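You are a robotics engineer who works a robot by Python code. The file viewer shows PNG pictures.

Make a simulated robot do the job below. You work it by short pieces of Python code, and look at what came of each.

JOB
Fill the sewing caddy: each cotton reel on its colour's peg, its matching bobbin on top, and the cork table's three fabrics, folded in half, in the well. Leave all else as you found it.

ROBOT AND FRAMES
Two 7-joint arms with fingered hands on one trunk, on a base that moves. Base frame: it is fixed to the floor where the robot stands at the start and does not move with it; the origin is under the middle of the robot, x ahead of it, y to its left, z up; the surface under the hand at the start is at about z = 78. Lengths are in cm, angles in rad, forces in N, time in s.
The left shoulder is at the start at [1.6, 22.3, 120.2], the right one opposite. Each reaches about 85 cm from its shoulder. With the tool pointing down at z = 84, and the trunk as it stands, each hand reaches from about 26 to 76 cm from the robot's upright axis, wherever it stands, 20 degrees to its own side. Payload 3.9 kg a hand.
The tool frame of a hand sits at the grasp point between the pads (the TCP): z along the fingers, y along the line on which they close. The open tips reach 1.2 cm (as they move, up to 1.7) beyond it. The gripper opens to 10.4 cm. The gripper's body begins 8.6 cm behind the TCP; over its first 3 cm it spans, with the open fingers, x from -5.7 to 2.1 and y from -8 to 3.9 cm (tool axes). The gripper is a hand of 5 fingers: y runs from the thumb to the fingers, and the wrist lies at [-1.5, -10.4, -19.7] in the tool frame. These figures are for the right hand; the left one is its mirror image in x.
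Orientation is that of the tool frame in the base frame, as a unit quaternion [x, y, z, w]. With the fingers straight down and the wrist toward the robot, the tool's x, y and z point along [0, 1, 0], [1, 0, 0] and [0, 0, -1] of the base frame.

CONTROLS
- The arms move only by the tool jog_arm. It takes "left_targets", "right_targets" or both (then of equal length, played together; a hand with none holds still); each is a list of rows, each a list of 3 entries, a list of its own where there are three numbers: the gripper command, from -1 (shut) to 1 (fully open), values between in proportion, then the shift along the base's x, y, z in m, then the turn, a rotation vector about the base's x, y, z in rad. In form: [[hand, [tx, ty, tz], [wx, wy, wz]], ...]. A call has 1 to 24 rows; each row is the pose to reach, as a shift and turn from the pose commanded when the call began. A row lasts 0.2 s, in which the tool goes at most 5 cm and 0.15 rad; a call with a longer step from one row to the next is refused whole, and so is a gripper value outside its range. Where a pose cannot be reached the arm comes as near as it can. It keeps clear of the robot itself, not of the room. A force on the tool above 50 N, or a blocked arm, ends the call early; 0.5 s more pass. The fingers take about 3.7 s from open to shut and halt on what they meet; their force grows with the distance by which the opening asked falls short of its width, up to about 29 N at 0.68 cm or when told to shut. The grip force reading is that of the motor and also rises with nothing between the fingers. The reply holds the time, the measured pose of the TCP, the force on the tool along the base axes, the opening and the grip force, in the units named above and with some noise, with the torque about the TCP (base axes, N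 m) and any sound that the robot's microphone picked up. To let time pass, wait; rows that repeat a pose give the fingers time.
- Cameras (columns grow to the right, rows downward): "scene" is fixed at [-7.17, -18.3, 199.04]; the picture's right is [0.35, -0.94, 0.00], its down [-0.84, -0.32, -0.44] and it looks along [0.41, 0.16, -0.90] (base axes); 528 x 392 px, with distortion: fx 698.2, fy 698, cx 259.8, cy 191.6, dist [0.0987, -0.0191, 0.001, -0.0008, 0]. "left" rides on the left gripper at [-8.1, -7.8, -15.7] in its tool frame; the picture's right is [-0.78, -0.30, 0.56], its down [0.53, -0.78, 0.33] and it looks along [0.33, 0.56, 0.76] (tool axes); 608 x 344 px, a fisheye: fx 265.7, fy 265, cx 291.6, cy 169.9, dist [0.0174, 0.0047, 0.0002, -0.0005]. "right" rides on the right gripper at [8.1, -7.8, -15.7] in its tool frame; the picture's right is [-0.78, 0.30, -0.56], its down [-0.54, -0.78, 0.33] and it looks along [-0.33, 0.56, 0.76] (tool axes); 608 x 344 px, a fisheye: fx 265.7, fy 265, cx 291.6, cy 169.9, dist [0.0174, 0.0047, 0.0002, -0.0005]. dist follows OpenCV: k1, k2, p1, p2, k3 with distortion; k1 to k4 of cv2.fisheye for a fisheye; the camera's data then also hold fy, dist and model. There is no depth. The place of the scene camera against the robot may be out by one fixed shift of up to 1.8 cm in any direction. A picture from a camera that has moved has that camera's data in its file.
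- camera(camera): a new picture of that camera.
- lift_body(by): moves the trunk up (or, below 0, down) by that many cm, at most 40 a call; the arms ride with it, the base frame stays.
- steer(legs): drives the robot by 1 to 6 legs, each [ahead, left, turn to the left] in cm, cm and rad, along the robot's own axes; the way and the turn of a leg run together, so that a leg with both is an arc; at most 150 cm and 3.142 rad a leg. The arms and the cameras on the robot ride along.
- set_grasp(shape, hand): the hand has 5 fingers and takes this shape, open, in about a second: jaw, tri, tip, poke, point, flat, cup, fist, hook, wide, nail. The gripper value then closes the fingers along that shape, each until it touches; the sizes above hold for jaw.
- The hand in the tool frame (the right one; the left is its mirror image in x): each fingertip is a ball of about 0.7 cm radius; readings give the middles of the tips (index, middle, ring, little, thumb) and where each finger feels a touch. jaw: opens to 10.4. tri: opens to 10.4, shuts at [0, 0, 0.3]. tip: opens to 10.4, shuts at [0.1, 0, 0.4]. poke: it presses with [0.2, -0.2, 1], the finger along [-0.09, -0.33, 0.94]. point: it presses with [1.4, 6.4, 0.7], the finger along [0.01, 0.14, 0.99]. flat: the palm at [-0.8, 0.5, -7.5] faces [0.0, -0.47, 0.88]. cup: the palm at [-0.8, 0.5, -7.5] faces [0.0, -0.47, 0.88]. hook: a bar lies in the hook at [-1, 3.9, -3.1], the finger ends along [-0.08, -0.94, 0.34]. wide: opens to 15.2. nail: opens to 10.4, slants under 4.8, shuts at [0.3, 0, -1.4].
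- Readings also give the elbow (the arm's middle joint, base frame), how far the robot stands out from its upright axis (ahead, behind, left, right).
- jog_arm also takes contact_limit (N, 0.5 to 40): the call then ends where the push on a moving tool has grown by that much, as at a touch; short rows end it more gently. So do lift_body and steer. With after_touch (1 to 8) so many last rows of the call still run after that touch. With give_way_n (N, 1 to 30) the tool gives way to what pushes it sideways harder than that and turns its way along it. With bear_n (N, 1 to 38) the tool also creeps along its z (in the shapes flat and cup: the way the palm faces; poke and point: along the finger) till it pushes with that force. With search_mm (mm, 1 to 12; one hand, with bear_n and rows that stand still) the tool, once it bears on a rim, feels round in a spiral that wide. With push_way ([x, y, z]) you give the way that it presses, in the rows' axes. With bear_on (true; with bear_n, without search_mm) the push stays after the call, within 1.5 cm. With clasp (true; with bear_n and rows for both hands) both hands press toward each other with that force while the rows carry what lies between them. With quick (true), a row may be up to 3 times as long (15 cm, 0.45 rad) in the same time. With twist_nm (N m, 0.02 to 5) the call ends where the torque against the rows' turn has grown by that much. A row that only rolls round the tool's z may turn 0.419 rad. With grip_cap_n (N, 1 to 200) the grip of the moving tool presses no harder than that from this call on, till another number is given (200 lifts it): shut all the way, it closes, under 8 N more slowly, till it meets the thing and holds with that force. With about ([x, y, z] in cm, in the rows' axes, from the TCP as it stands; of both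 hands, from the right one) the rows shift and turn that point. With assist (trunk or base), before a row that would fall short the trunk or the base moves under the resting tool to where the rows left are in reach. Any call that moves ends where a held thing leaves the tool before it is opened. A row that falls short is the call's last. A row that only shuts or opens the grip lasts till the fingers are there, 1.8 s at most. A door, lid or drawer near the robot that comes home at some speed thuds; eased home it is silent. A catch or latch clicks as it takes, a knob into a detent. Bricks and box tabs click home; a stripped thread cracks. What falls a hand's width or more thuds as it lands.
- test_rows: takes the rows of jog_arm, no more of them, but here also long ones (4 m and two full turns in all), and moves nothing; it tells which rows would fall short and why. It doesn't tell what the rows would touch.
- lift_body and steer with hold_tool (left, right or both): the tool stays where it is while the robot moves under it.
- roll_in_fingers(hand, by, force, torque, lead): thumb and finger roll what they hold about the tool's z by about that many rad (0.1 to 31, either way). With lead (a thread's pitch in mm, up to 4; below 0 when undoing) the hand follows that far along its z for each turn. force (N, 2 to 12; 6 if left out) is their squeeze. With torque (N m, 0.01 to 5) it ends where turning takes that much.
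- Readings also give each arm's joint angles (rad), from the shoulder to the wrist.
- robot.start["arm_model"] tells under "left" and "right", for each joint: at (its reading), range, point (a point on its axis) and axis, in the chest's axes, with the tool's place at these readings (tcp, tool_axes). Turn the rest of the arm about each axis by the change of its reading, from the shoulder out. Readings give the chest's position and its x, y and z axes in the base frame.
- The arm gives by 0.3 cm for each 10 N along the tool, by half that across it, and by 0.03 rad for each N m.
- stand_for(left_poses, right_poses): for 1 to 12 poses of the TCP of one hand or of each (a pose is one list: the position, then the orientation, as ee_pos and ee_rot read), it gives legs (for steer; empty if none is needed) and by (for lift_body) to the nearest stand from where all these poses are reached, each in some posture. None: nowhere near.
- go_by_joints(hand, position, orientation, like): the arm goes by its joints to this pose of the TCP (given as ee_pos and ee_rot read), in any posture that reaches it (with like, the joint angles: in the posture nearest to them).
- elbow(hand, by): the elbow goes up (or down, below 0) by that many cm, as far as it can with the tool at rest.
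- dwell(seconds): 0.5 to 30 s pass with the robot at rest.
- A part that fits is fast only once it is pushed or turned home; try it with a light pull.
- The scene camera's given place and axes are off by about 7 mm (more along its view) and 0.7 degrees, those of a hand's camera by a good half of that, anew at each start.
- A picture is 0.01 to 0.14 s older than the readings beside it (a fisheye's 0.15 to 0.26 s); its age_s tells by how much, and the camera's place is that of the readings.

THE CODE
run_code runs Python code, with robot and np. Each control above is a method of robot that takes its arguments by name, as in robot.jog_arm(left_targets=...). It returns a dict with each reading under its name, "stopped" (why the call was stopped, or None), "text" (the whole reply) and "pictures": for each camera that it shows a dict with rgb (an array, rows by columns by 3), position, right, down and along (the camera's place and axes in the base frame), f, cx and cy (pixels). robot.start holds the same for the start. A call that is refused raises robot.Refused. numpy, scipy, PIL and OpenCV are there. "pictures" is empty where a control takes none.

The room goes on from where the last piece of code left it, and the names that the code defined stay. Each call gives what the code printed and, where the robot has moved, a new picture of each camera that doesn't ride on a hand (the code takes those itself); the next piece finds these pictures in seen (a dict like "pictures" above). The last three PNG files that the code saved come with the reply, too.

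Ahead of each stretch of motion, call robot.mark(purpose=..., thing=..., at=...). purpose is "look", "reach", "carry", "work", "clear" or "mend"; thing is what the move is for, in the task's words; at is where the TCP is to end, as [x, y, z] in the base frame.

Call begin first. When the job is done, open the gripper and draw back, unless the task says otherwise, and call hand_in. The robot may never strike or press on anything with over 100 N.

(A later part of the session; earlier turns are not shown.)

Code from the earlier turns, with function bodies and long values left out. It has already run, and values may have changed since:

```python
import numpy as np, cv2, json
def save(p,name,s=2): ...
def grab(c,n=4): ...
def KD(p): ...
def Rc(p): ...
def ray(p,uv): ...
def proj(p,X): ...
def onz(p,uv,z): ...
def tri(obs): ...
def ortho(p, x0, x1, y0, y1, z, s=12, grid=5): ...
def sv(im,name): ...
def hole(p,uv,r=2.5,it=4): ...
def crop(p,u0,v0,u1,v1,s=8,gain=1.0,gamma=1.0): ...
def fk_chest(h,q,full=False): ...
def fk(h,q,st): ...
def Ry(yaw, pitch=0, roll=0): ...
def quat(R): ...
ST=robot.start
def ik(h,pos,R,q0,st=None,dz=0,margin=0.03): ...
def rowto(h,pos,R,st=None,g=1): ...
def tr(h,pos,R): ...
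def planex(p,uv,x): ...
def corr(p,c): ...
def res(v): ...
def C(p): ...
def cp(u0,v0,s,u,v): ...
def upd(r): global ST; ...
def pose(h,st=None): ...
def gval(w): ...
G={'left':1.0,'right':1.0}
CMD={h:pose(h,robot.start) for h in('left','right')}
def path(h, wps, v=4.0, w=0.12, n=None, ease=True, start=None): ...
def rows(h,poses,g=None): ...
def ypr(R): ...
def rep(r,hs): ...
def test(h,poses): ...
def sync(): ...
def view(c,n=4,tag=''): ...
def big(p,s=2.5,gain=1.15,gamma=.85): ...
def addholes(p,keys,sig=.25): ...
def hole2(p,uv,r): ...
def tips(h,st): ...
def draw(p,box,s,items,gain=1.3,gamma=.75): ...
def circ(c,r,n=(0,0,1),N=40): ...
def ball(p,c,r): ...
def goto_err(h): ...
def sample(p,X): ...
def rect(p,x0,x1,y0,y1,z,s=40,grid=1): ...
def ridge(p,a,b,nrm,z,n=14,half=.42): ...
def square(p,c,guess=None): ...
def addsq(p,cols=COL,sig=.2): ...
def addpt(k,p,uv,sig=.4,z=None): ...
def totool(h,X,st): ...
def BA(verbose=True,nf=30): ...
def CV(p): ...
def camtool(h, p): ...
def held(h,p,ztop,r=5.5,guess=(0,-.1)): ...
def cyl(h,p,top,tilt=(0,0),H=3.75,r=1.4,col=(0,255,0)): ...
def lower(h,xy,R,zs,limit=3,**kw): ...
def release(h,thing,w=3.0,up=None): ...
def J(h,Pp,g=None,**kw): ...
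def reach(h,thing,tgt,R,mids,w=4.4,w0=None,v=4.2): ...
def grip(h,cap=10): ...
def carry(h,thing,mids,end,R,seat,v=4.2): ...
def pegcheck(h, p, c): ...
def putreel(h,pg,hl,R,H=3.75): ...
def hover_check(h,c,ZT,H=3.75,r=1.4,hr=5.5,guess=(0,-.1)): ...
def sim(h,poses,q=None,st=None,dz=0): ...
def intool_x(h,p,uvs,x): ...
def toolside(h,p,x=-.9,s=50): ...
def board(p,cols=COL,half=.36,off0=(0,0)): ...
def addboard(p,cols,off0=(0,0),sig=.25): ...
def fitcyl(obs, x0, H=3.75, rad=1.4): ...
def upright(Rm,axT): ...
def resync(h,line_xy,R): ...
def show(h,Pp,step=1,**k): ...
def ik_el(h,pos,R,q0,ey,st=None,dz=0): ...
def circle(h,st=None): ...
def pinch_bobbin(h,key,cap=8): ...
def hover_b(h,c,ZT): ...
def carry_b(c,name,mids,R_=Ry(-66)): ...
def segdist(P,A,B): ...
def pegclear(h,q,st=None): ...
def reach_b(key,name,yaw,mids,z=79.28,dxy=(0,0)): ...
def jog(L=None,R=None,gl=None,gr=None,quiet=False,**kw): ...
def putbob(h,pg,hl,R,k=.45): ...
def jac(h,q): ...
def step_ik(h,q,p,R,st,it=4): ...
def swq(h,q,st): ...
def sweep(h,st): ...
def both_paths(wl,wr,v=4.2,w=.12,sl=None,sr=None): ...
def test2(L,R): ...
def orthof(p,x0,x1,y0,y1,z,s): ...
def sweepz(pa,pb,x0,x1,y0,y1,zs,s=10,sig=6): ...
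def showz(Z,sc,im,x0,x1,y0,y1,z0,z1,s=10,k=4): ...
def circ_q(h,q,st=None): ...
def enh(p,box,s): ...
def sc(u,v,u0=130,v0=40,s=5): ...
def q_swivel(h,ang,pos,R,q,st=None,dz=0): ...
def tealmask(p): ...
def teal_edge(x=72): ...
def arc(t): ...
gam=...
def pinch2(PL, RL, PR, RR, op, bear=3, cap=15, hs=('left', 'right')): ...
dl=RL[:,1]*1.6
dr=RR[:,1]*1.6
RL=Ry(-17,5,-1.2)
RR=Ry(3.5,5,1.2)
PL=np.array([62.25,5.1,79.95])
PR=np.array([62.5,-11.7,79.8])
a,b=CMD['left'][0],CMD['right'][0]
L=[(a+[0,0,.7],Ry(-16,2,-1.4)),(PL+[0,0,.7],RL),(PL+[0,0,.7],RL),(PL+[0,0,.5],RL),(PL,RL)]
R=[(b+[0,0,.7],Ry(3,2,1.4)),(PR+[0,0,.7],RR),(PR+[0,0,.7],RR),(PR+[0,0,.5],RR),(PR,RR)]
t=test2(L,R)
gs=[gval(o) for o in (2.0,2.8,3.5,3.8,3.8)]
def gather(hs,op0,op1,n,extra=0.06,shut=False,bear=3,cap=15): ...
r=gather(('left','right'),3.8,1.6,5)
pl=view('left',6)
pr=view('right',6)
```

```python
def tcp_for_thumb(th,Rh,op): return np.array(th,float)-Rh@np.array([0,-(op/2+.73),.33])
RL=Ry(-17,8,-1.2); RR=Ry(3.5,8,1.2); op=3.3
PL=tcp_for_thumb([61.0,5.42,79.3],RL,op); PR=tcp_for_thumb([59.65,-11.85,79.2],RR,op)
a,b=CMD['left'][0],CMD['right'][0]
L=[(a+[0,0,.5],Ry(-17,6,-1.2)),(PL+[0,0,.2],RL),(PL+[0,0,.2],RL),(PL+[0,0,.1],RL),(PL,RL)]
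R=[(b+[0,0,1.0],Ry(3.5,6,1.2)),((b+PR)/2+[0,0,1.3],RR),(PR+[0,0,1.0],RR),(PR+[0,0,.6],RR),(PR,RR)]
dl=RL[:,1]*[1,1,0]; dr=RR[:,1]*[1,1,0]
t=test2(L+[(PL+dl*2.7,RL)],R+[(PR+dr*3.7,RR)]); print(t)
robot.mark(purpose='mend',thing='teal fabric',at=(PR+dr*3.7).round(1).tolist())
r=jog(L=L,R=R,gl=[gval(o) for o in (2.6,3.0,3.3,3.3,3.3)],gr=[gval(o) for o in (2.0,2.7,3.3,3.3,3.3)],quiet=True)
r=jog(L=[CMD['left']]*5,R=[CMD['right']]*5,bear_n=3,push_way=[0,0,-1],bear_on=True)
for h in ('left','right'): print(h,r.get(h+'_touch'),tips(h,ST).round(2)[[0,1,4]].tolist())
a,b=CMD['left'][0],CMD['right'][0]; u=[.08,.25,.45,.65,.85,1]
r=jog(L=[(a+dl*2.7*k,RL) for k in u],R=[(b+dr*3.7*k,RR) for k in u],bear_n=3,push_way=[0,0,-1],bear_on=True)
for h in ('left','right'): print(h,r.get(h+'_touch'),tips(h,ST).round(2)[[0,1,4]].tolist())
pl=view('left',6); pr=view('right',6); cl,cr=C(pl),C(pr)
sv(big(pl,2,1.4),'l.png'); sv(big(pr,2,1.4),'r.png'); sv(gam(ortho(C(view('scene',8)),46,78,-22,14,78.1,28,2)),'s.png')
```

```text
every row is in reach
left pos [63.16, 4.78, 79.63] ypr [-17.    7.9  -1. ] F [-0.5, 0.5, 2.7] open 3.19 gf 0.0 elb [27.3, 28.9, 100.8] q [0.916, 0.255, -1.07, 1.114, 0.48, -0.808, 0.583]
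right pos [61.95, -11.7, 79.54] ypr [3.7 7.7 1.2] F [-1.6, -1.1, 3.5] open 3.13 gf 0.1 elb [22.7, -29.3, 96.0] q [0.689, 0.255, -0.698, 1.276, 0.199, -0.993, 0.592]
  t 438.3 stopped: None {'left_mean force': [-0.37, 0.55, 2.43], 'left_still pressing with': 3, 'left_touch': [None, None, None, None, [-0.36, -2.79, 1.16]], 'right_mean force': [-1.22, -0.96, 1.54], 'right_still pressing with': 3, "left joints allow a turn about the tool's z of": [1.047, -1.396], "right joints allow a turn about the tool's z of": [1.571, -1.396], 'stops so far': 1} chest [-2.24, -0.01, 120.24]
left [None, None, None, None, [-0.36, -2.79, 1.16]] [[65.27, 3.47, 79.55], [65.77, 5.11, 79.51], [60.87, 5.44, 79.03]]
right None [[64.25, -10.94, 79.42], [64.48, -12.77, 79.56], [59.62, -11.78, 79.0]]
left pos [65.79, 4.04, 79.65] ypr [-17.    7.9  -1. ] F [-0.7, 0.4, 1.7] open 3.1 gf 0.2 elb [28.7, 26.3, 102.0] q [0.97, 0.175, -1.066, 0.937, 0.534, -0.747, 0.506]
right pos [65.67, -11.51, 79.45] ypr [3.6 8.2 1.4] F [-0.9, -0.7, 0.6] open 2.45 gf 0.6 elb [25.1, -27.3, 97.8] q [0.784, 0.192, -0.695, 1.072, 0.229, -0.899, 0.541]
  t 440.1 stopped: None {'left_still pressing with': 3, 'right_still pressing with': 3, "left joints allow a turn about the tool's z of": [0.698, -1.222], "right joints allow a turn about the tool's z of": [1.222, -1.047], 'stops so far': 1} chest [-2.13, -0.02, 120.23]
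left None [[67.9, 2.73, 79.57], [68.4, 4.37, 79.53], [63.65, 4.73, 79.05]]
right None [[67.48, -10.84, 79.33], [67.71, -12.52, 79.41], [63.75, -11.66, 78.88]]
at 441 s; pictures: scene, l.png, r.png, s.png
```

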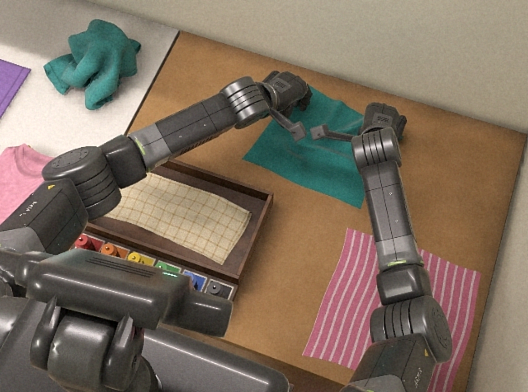

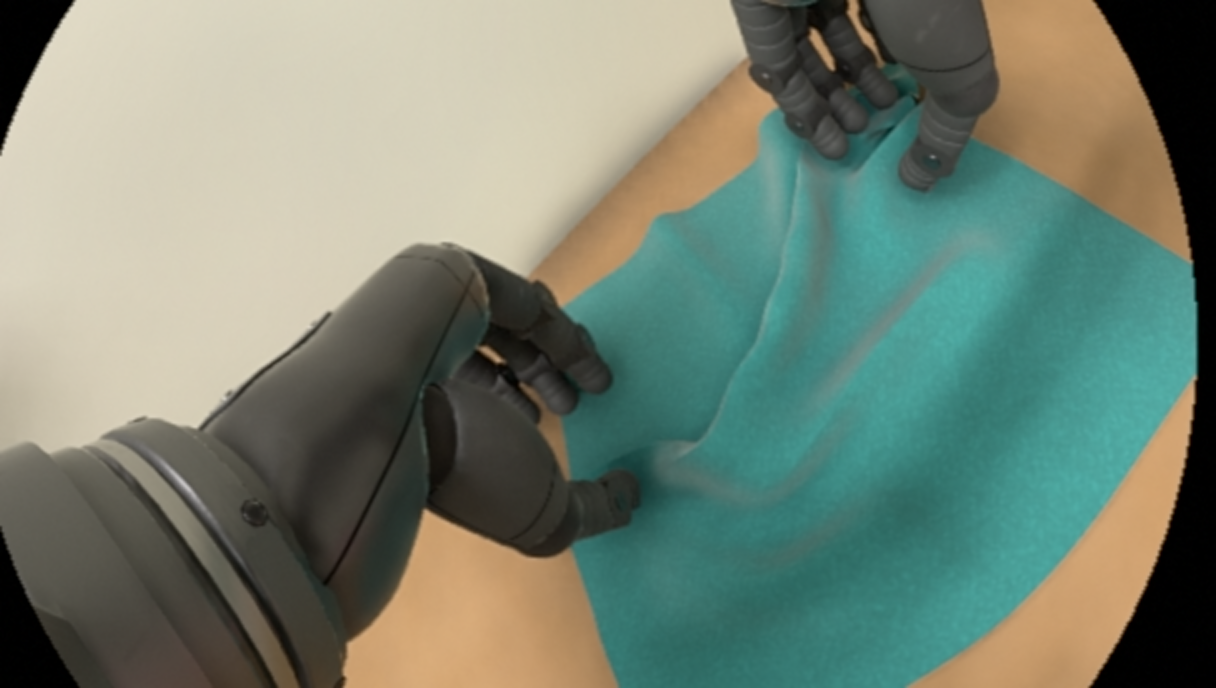

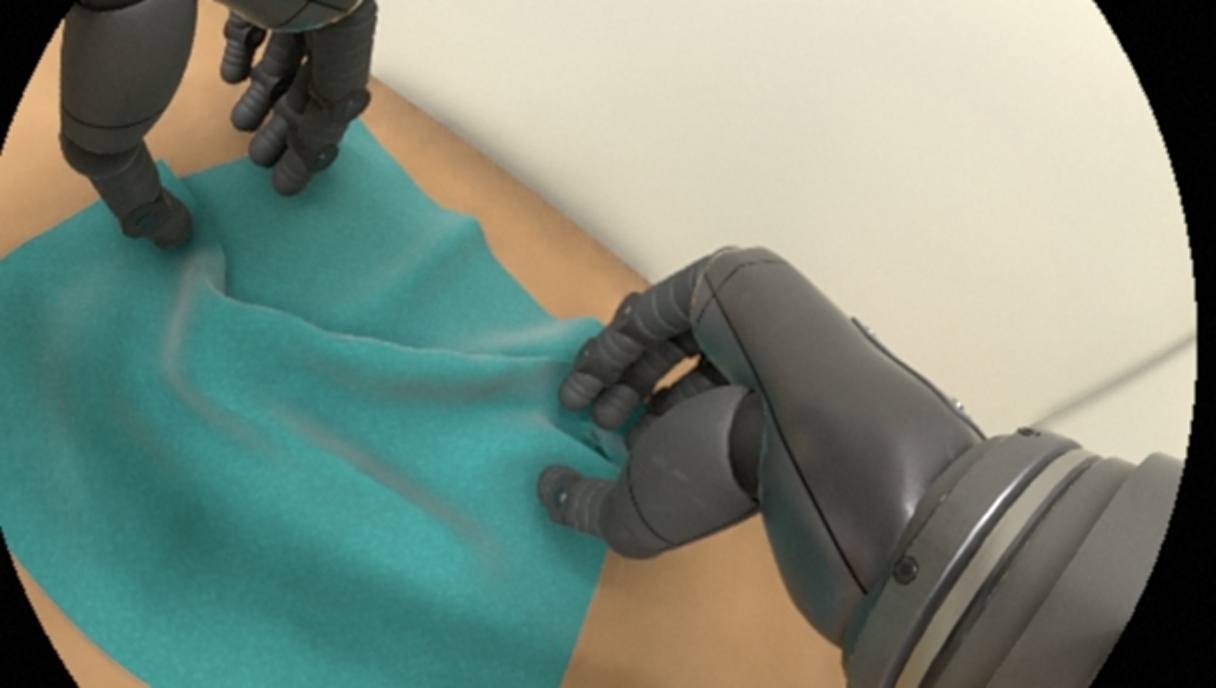

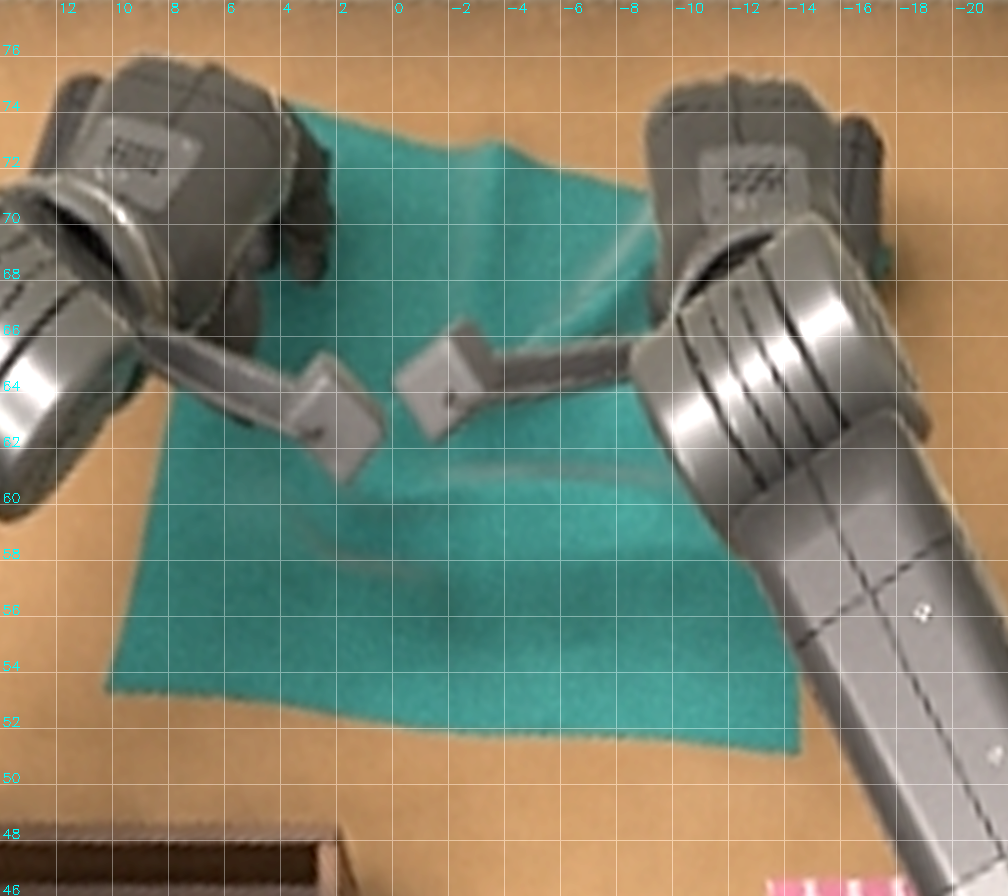

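```python
pl=view('left',10); pr=view('right',10); cl,cr=C(pl),C(pr)
def enh2(p,box,s,g=1.5):
    u0,v0,u1,v1=box; f=p['f32'][v0:v1,u0:u1]
    f=cv2.resize(f,None,fx=s,fy=s,interpolation=cv2.INTER_CUBIC)
    b=cv2.GaussianBlur(f,(0,0),s*8); return np.clip(f*g+1.5*(f-b),0,255).astype(np.uint8)
sv(enh2(pl,(350,10,530,130),6),'l.png'); sv(enh2(pr,(20,40,200,180),6),'r.png'); sv(enh2(pr,(220,140,360,300),6),'s.png')
print(ST['left_fingertips'],ST['right_fingertips'],G)
```

```text
[[-0.63, 2.37, 0.42], [1.08, 2.36, 0.43], [2.72, 2.37, 0.05], [4.13, 2.54, -1.22], [0.04, -2.31, 0.28]] [[0.54, 1.81, 0.39], [-1.14, 1.95, 0.29], [-2.71, 1.4, -0.06], [-4.34, 1.66, -1.22], [-0.03, -1.99, 0.29]] {'left': -0.3653846153846154, 'right': -0.3653846153846154}
at 441 s; pictures: l.png, r.png, s.png
```

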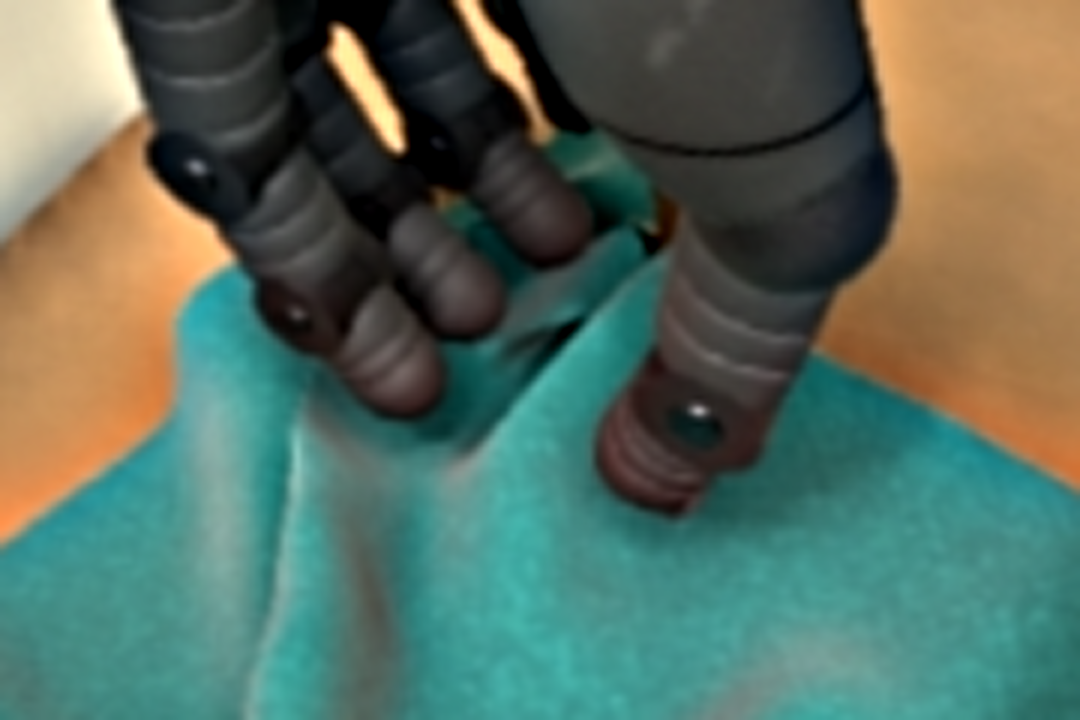

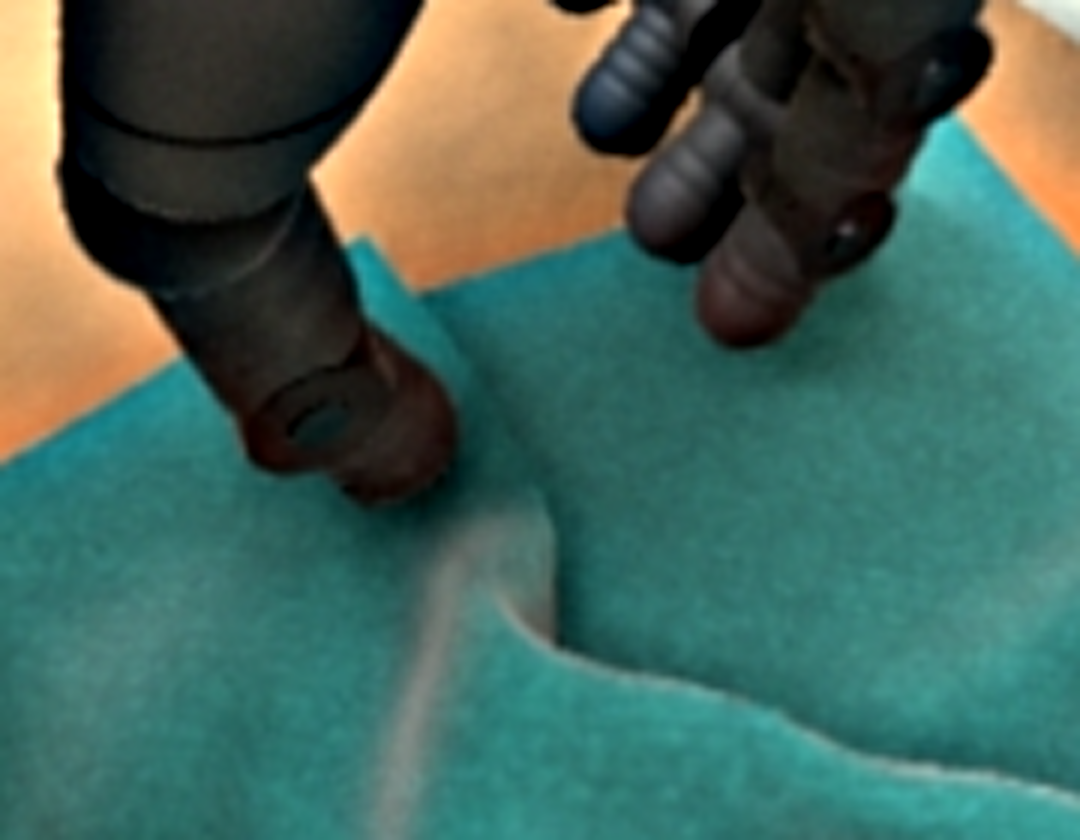

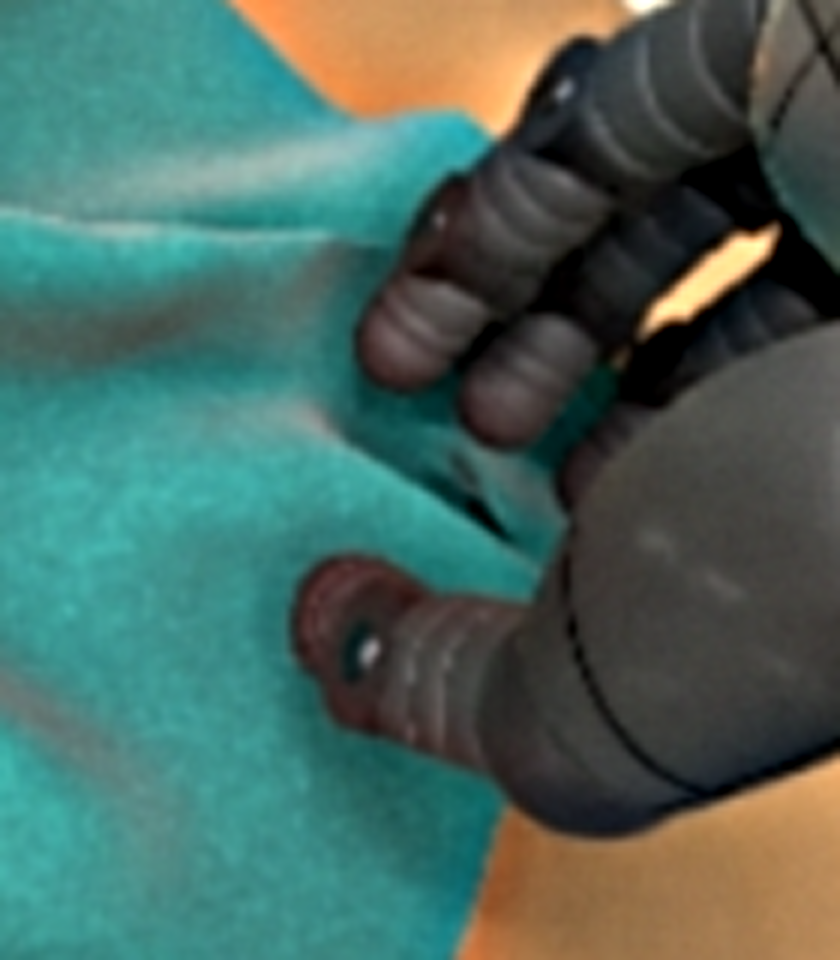

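```python
def tcp_for_fing(f,Rh,op): return np.array(f,float)-Rh@np.array([0,(op/2+.7),.4])
RL=Ry(-20,8,-1.5); RR=Ry(5,-6,1.2); op=3.3
dl=Ry(-15,0,0)[:,1]; dr=Ry(2,0,0)[:,1]
PL=tcp_for_thumb([61.9,5.2,79.25],RL,op); PR=tcp_for_fing([65.3,-11.8,79.25],RR,op)
a,b=CMD['left'][0],CMD['right'][0]
L=[(a+[0,0,.7],Ry(-18,8,-1.3)),(a+[-.6,.2,1.0],RL),(PL+[0,0,1.0],RL),(PL+[0,0,.8],RL),(PL+[0,0,.4],RL),(PL,RL)]
R=[(b+[-.1,0,1.3],Ry(4,7,1.2)),(b+[-1,0,2.2],Ry(4.5,2,1.2)),(PR+[.3,0,2.3],Ry(5,-3,1.2)),(PR+[-.2,0,1.5],RR),(PR+[-.1,0,.6],RR),(PR,RR)]
u=[.1,.3,.55,.8,1]
t=test2(L+[(PL+dl*1.8*k,RL) for k in u],R+[(PR-dr*2.8*k,RR) for k in u]); print(t)
if 'every row' in t:
    robot.mark(purpose='mend',thing='teal fabric',at=(PR-dr*2.8).round(1).tolist())
    r=jog(L=L,R=R,gl=gval(3.3),gr=gval(3.4),quiet=True)
    r=jog(L=[CMD['left']]*5,R=[CMD['right']]*5,bear_n=5,push_way=[0,0,-1],bear_on=True)
    for h in ('left','right'): print(h,r.get(h+'_touch'),tips(h,ST).round(2)[[0,1,4]].tolist())
    a,b=CMD['left'][0],CMD['right'][0]
    r=jog(L=[(a+dl*1.8*k,RL) for k in u],R=[(b-dr*2.8*k,RR) for k in u],bear_n=5,push_way=[0,0,-1],bear_on=True)
    for h in ('left','right'): print(h,r.get(h+'_touch'),tips(h,ST).round(2)[[0,1,4]].tolist())
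    pl=view('left',6); pr=view('right',6); cl,cr=C(pl),C(pr)
    sv(big(pl,2,1.4),'l.png'); sv(big(pr,2,1.4),'r.png'); sv(gam(ortho(C(view('scene',8)),46,78,-22,14,78.1,28,2)),'s.png')
```

```text
every row is in reach
left pos [64.07, 4.42, 79.62] ypr [-20.    8.1  -1.8] F [-0.1, 1.0, 3.9] open 3.29 gf 0.0 elb [27.7, 28.3, 101.2] q [0.934, 0.236, -1.061, 1.044, 0.572, -0.749, 0.464]
right pos [63.02, -11.99, 79.35] ypr [ 4.7 -5.5  1. ] F [-1.2, -1.1, 3.6] open 3.38 gf 0.1 elb [26.8, -26.7, 99.6] q [0.859, 0.171, -0.682, 1.004, 0.396, -1.124, 0.412]
  t 443.9 stopped: None {'left_mean force': [-0.41, 0.95, 3.54], 'left_still pressing with': 5, 'left_touch': [None, None, None, None, [-0.35, -2.69, 1.17]], 'right_mean force': [-0.96, -0.82, 1.67], 'right_still pressing with': 5, "left joints allow a turn about the tool's z of": [0.873, -1.396], "right joints allow a turn about the tool's z of": [1.047, -0.873], 'stops so far': 1} chest [-2.22, 0.0, 120.24]
left [None, None, None, None, [-0.35, -2.69, 1.17]] [[66.11, 2.99, 79.56], [66.69, 4.6, 79.5], [61.8, 5.24, 78.97]]
right None [[65.32, -11.23, 78.67], [65.35, -12.95, 78.75], [60.51, -12.29, 79.28]]
left pos [65.81, 3.96, 79.53] ypr [-20.    7.7  -1.4] F [-0.9, 0.8, 2.3] open 3.13 gf 0.1 elb [28.8, 26.3, 102.2] q [0.976, 0.176, -1.063, 0.915, 0.616, -0.717, 0.401]
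right pos [60.5, -12.01, 79.44] ypr [ 5.2 -5.7  1.2] F [2.8, 0.1, 5.7] open 3.44 gf 0.0 elb [25.1, -28.2, 98.0] q [0.787, 0.22, -0.681, 1.168, 0.386, -1.192, 0.447]
  t 445.4 stopped: None {'left_still pressing with': 5, 'right_still pressing with': 5, "left joints allow a turn about the tool's z of": [0.698, -1.222], "right joints allow a turn about the tool's z of": [1.222, -1.047], 'stops so far': 1} chest [-2.12, 0.01, 120.23]
left None [[67.85, 2.54, 79.45], [68.43, 4.15, 79.4], [63.92, 4.48, 79.08]]
right None [[62.73, -11.2, 78.81], [63.14, -12.89, 78.7], [57.99, -12.33, 79.38]]
at 446 s; pictures: scene, l.png, r.png, s.png
```

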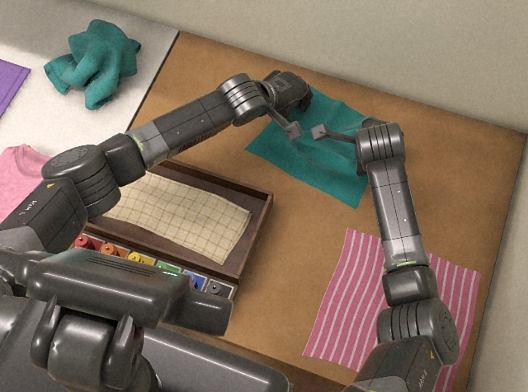

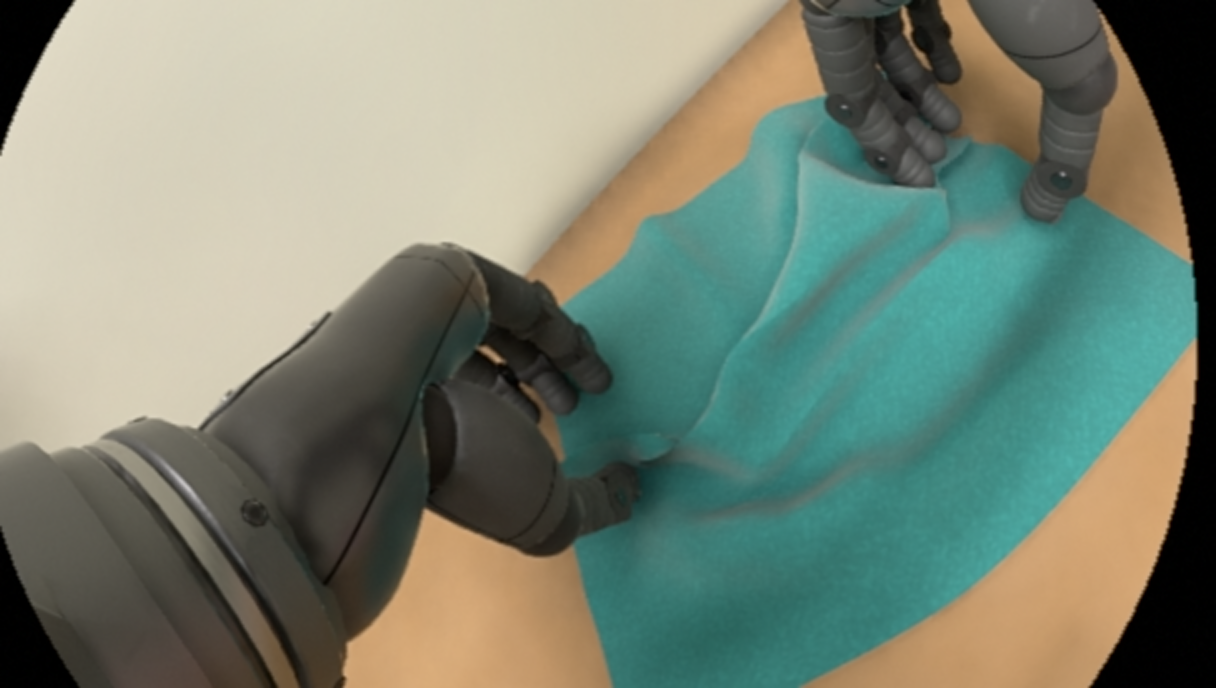

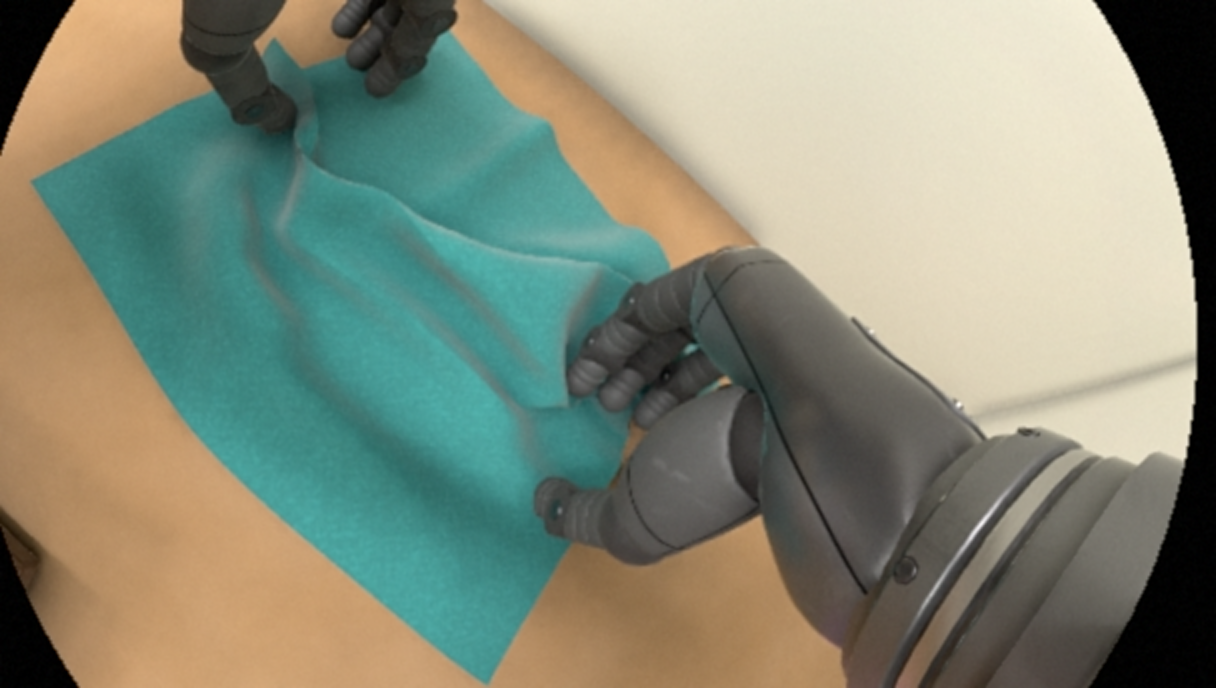

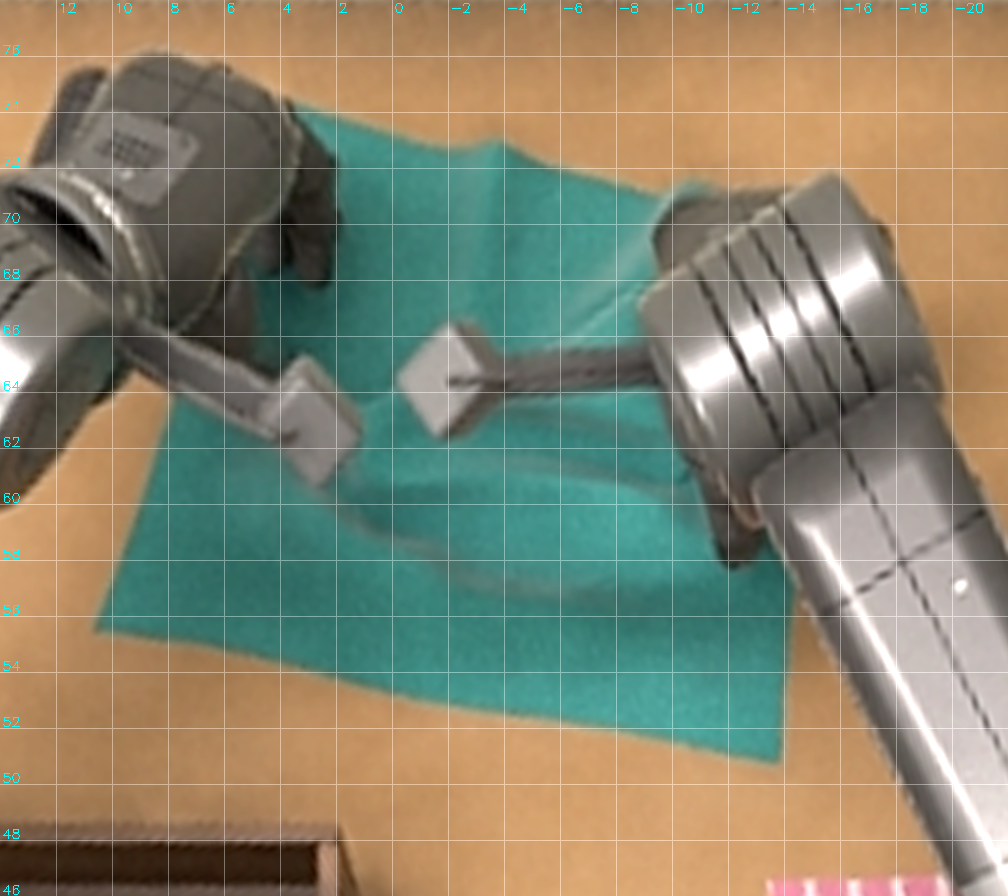

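```python
a,b=CMD['left'][0].copy(),CMD['right'][0].copy()
RL2=Ry(-19,2.5,-1.2); RR2=Ry(4.5,1.5,1.2)
eL=np.array([64.9,4.25,79.48]); eR=np.array([61.7,-11.95,79.38])
L=path('left',[(a+[0,0,.08],Ry(-20,5,-1.4)),(eL,RL2)],n=6,ease=False,w=.2); R=path('right',[(b+[0,0,.1],Ry(5,-2,1.2)),(eR,RR2)],n=6,ease=False,w=.2)
L+= [L[-1]]*2; R+=[R[-1]]*2
t=test2(L,R); print(t)
robot.mark(purpose='work',thing='teal fabric',at=eL.tolist())
r=jog(L=L,R=R,gl=-1,gr=-1,grip_cap_n=15)
for h in ('left','right'): print(h,r[h+'_fingertips'],r.get(h+'_touch'))
pl=view('left',6); pr=view('right',6); cl,cr=C(pl),C(pr)
sv(big(pl,2,1.4),'l.png'); sv(big(pr,2,1.4),'r.png'); sv(gam(ortho(C(view('scene',8)),46,78,-22,14,78.1,28,2)),'s.png')
```

```text
every row is in reach
left pos [64.93, 4.29, 79.48] ypr [-19.2   2.9  -1.2] F [-0.7, 1.9, 1.2] open 0.0 gf 15.3 elb [29.2, 25.8, 102.8] q [1.0, 0.161, -1.065, 0.892, 0.66, -0.808, 0.382]
right pos [61.37, -11.93, 79.19] ypr [4.7 0.7 1.1] F [-3.7, -0.2, 4.7] open 0.43 gf 15.2 elb [23.9, -28.7, 97.0] q [0.738, 0.234, -0.681, 1.21, 0.307, -1.086, 0.496]
  t 447.8 stopped: None {'left_mean force': [-0.01, 0.31, 2.6], 'right_mean force': [-3.53, -0.43, 5.1], "left joints allow a turn about the tool's z of": [0.698, -1.047], "right joints allow a turn about the tool's z of": [1.396, -1.222], 'stops so far': 1} chest [-2.25, -0.0, 120.24]
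left [[-0.37, 0.48, 0.5], [1.11, 0.36, 0.42], [2.81, 0.0, -0.1], [4.32, 0.23, -1.18], [0.05, -0.81, 0.42]] None
right [[0.52, 0.58, 0.5], [-1.14, 2.03, 0.22], [-2.81, 0.9, 0.02], [-4.32, 1.03, -1.25], [-0.29, -0.07, 0.14]] None
at 459 s; pictures: scene, l.png, r.png, s.png
```

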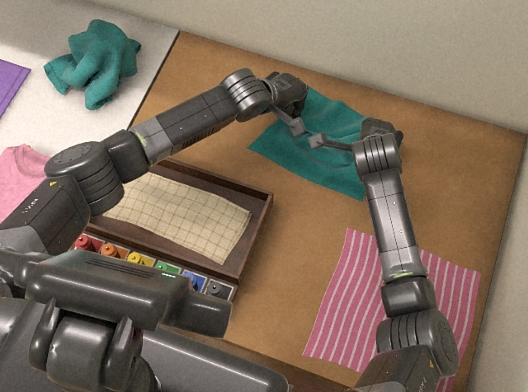

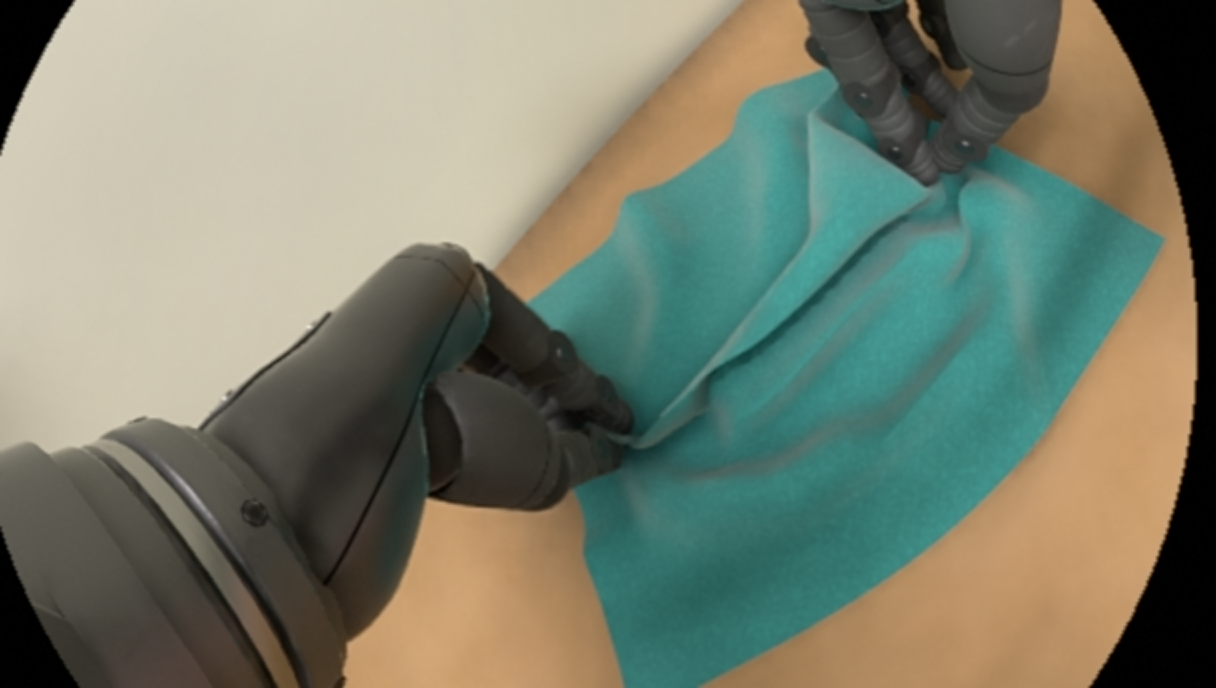

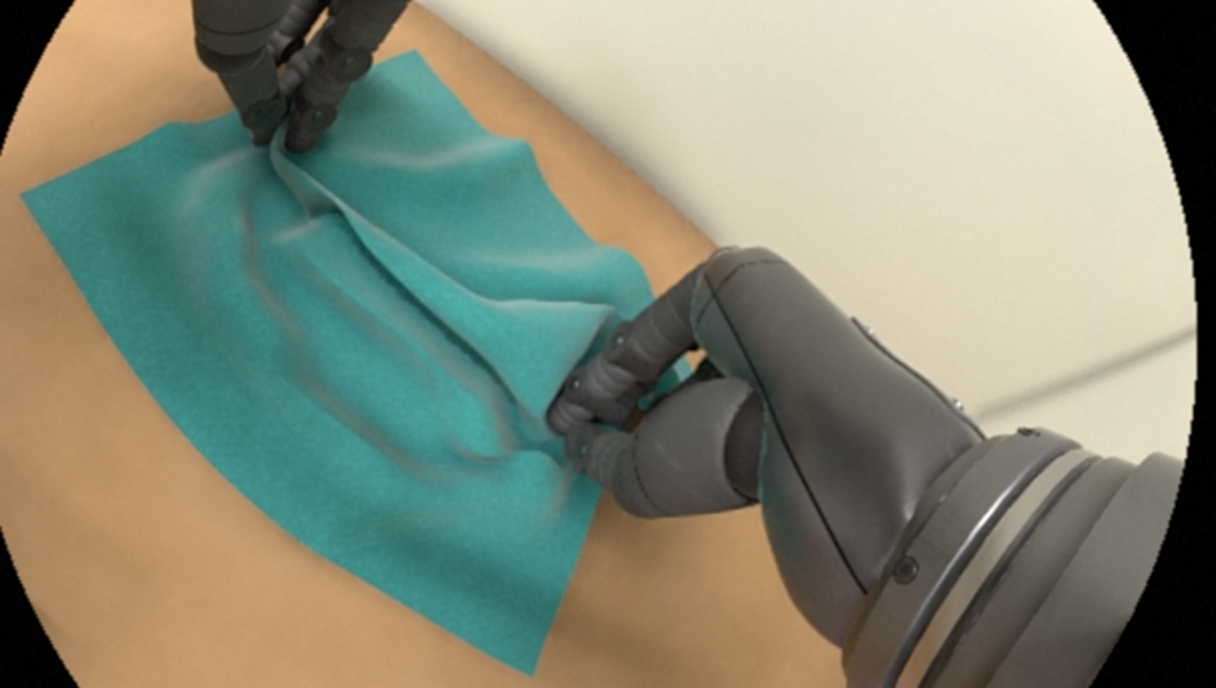

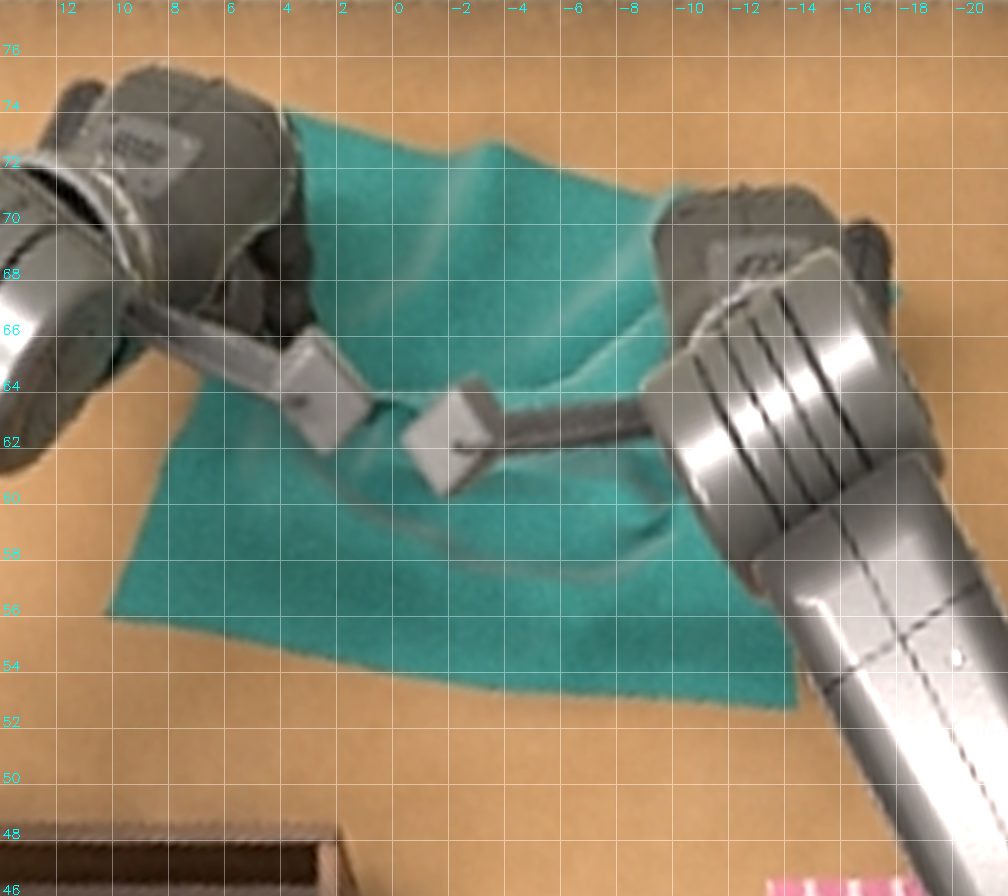

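```python
a,b=CMD['left'][0].copy(),CMD['right'][0].copy()
L,R=both_paths([(a+[0,0,1.5],RL2),(np.array([63.8,4.6,84.5]),Ry(-14,2,-1.5))],[(b+[0,0,1.6],RR2),(np.array([62.0,-11.9,84.5]),RR2)],v=1.0)
t=test2(L,R); print(t,len(L))
robot.mark(purpose='carry',thing='teal fabric',at=[63.8,4.6,84.5])
r=jog(L=L,R=R)
for h in ('left','right'): print(h,r[h+'_fingertips'],r.get(h+'_touch'))
print(circle('right')[-1])
pl=view('left',6); pr=view('right',6); cl,cr=C(pl),C(pr)
sv(big(pl,2,1.4),'l.png'); sv(big(pr,2,1.4),'r.png'); sv(gam(ortho(C(view('scene',8)),46,78,-22,14,78.1,28,2)),'s.png')
```

```text
every row is in reach 7
left pos [63.87, 4.59, 84.37] ypr [-13.9   2.5  -1.5] F [0.4, 0.6, 0.0] open 0.0 gf 15.1 elb [29.3, 27.9, 103.4] q [1.014, 0.223, -1.035, 1.112, 0.576, -1.005, 0.565]
right pos [61.72, -12.01, 84.15] ypr [4.3 0.9 1.1] F [-0.9, -0.2, 0.1] open 0.43 gf 14.9 elb [25.0, -29.2, 98.2] q [0.785, 0.248, -0.654, 1.306, 0.33, -1.216, 0.497]
  t 461.3 stopped: None {"left joints allow a turn about the tool's z of": [1.047, -1.222], "right joints allow a turn about the tool's z of": [1.571, -1.396], 'stops so far': 1} chest [-2.1, -0.02, 120.23]
left [[-0.84, 0.27, 0.42], [1.03, 0.43, 0.35], [2.81, 0.0, -0.1], [4.32, 0.23, -1.18], [0.14, -0.49, 0.23]] None
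right [[0.51, -0.02, 0.26], [-1.06, 1.9, 0.2], [-2.81, 0.9, 0.02], [-4.26, 1.0, -1.35], [-0.33, 0.57, -0.25]] None
36.15546286136345
at 461 s; pictures: scene, l.png, r.png, s.png
```

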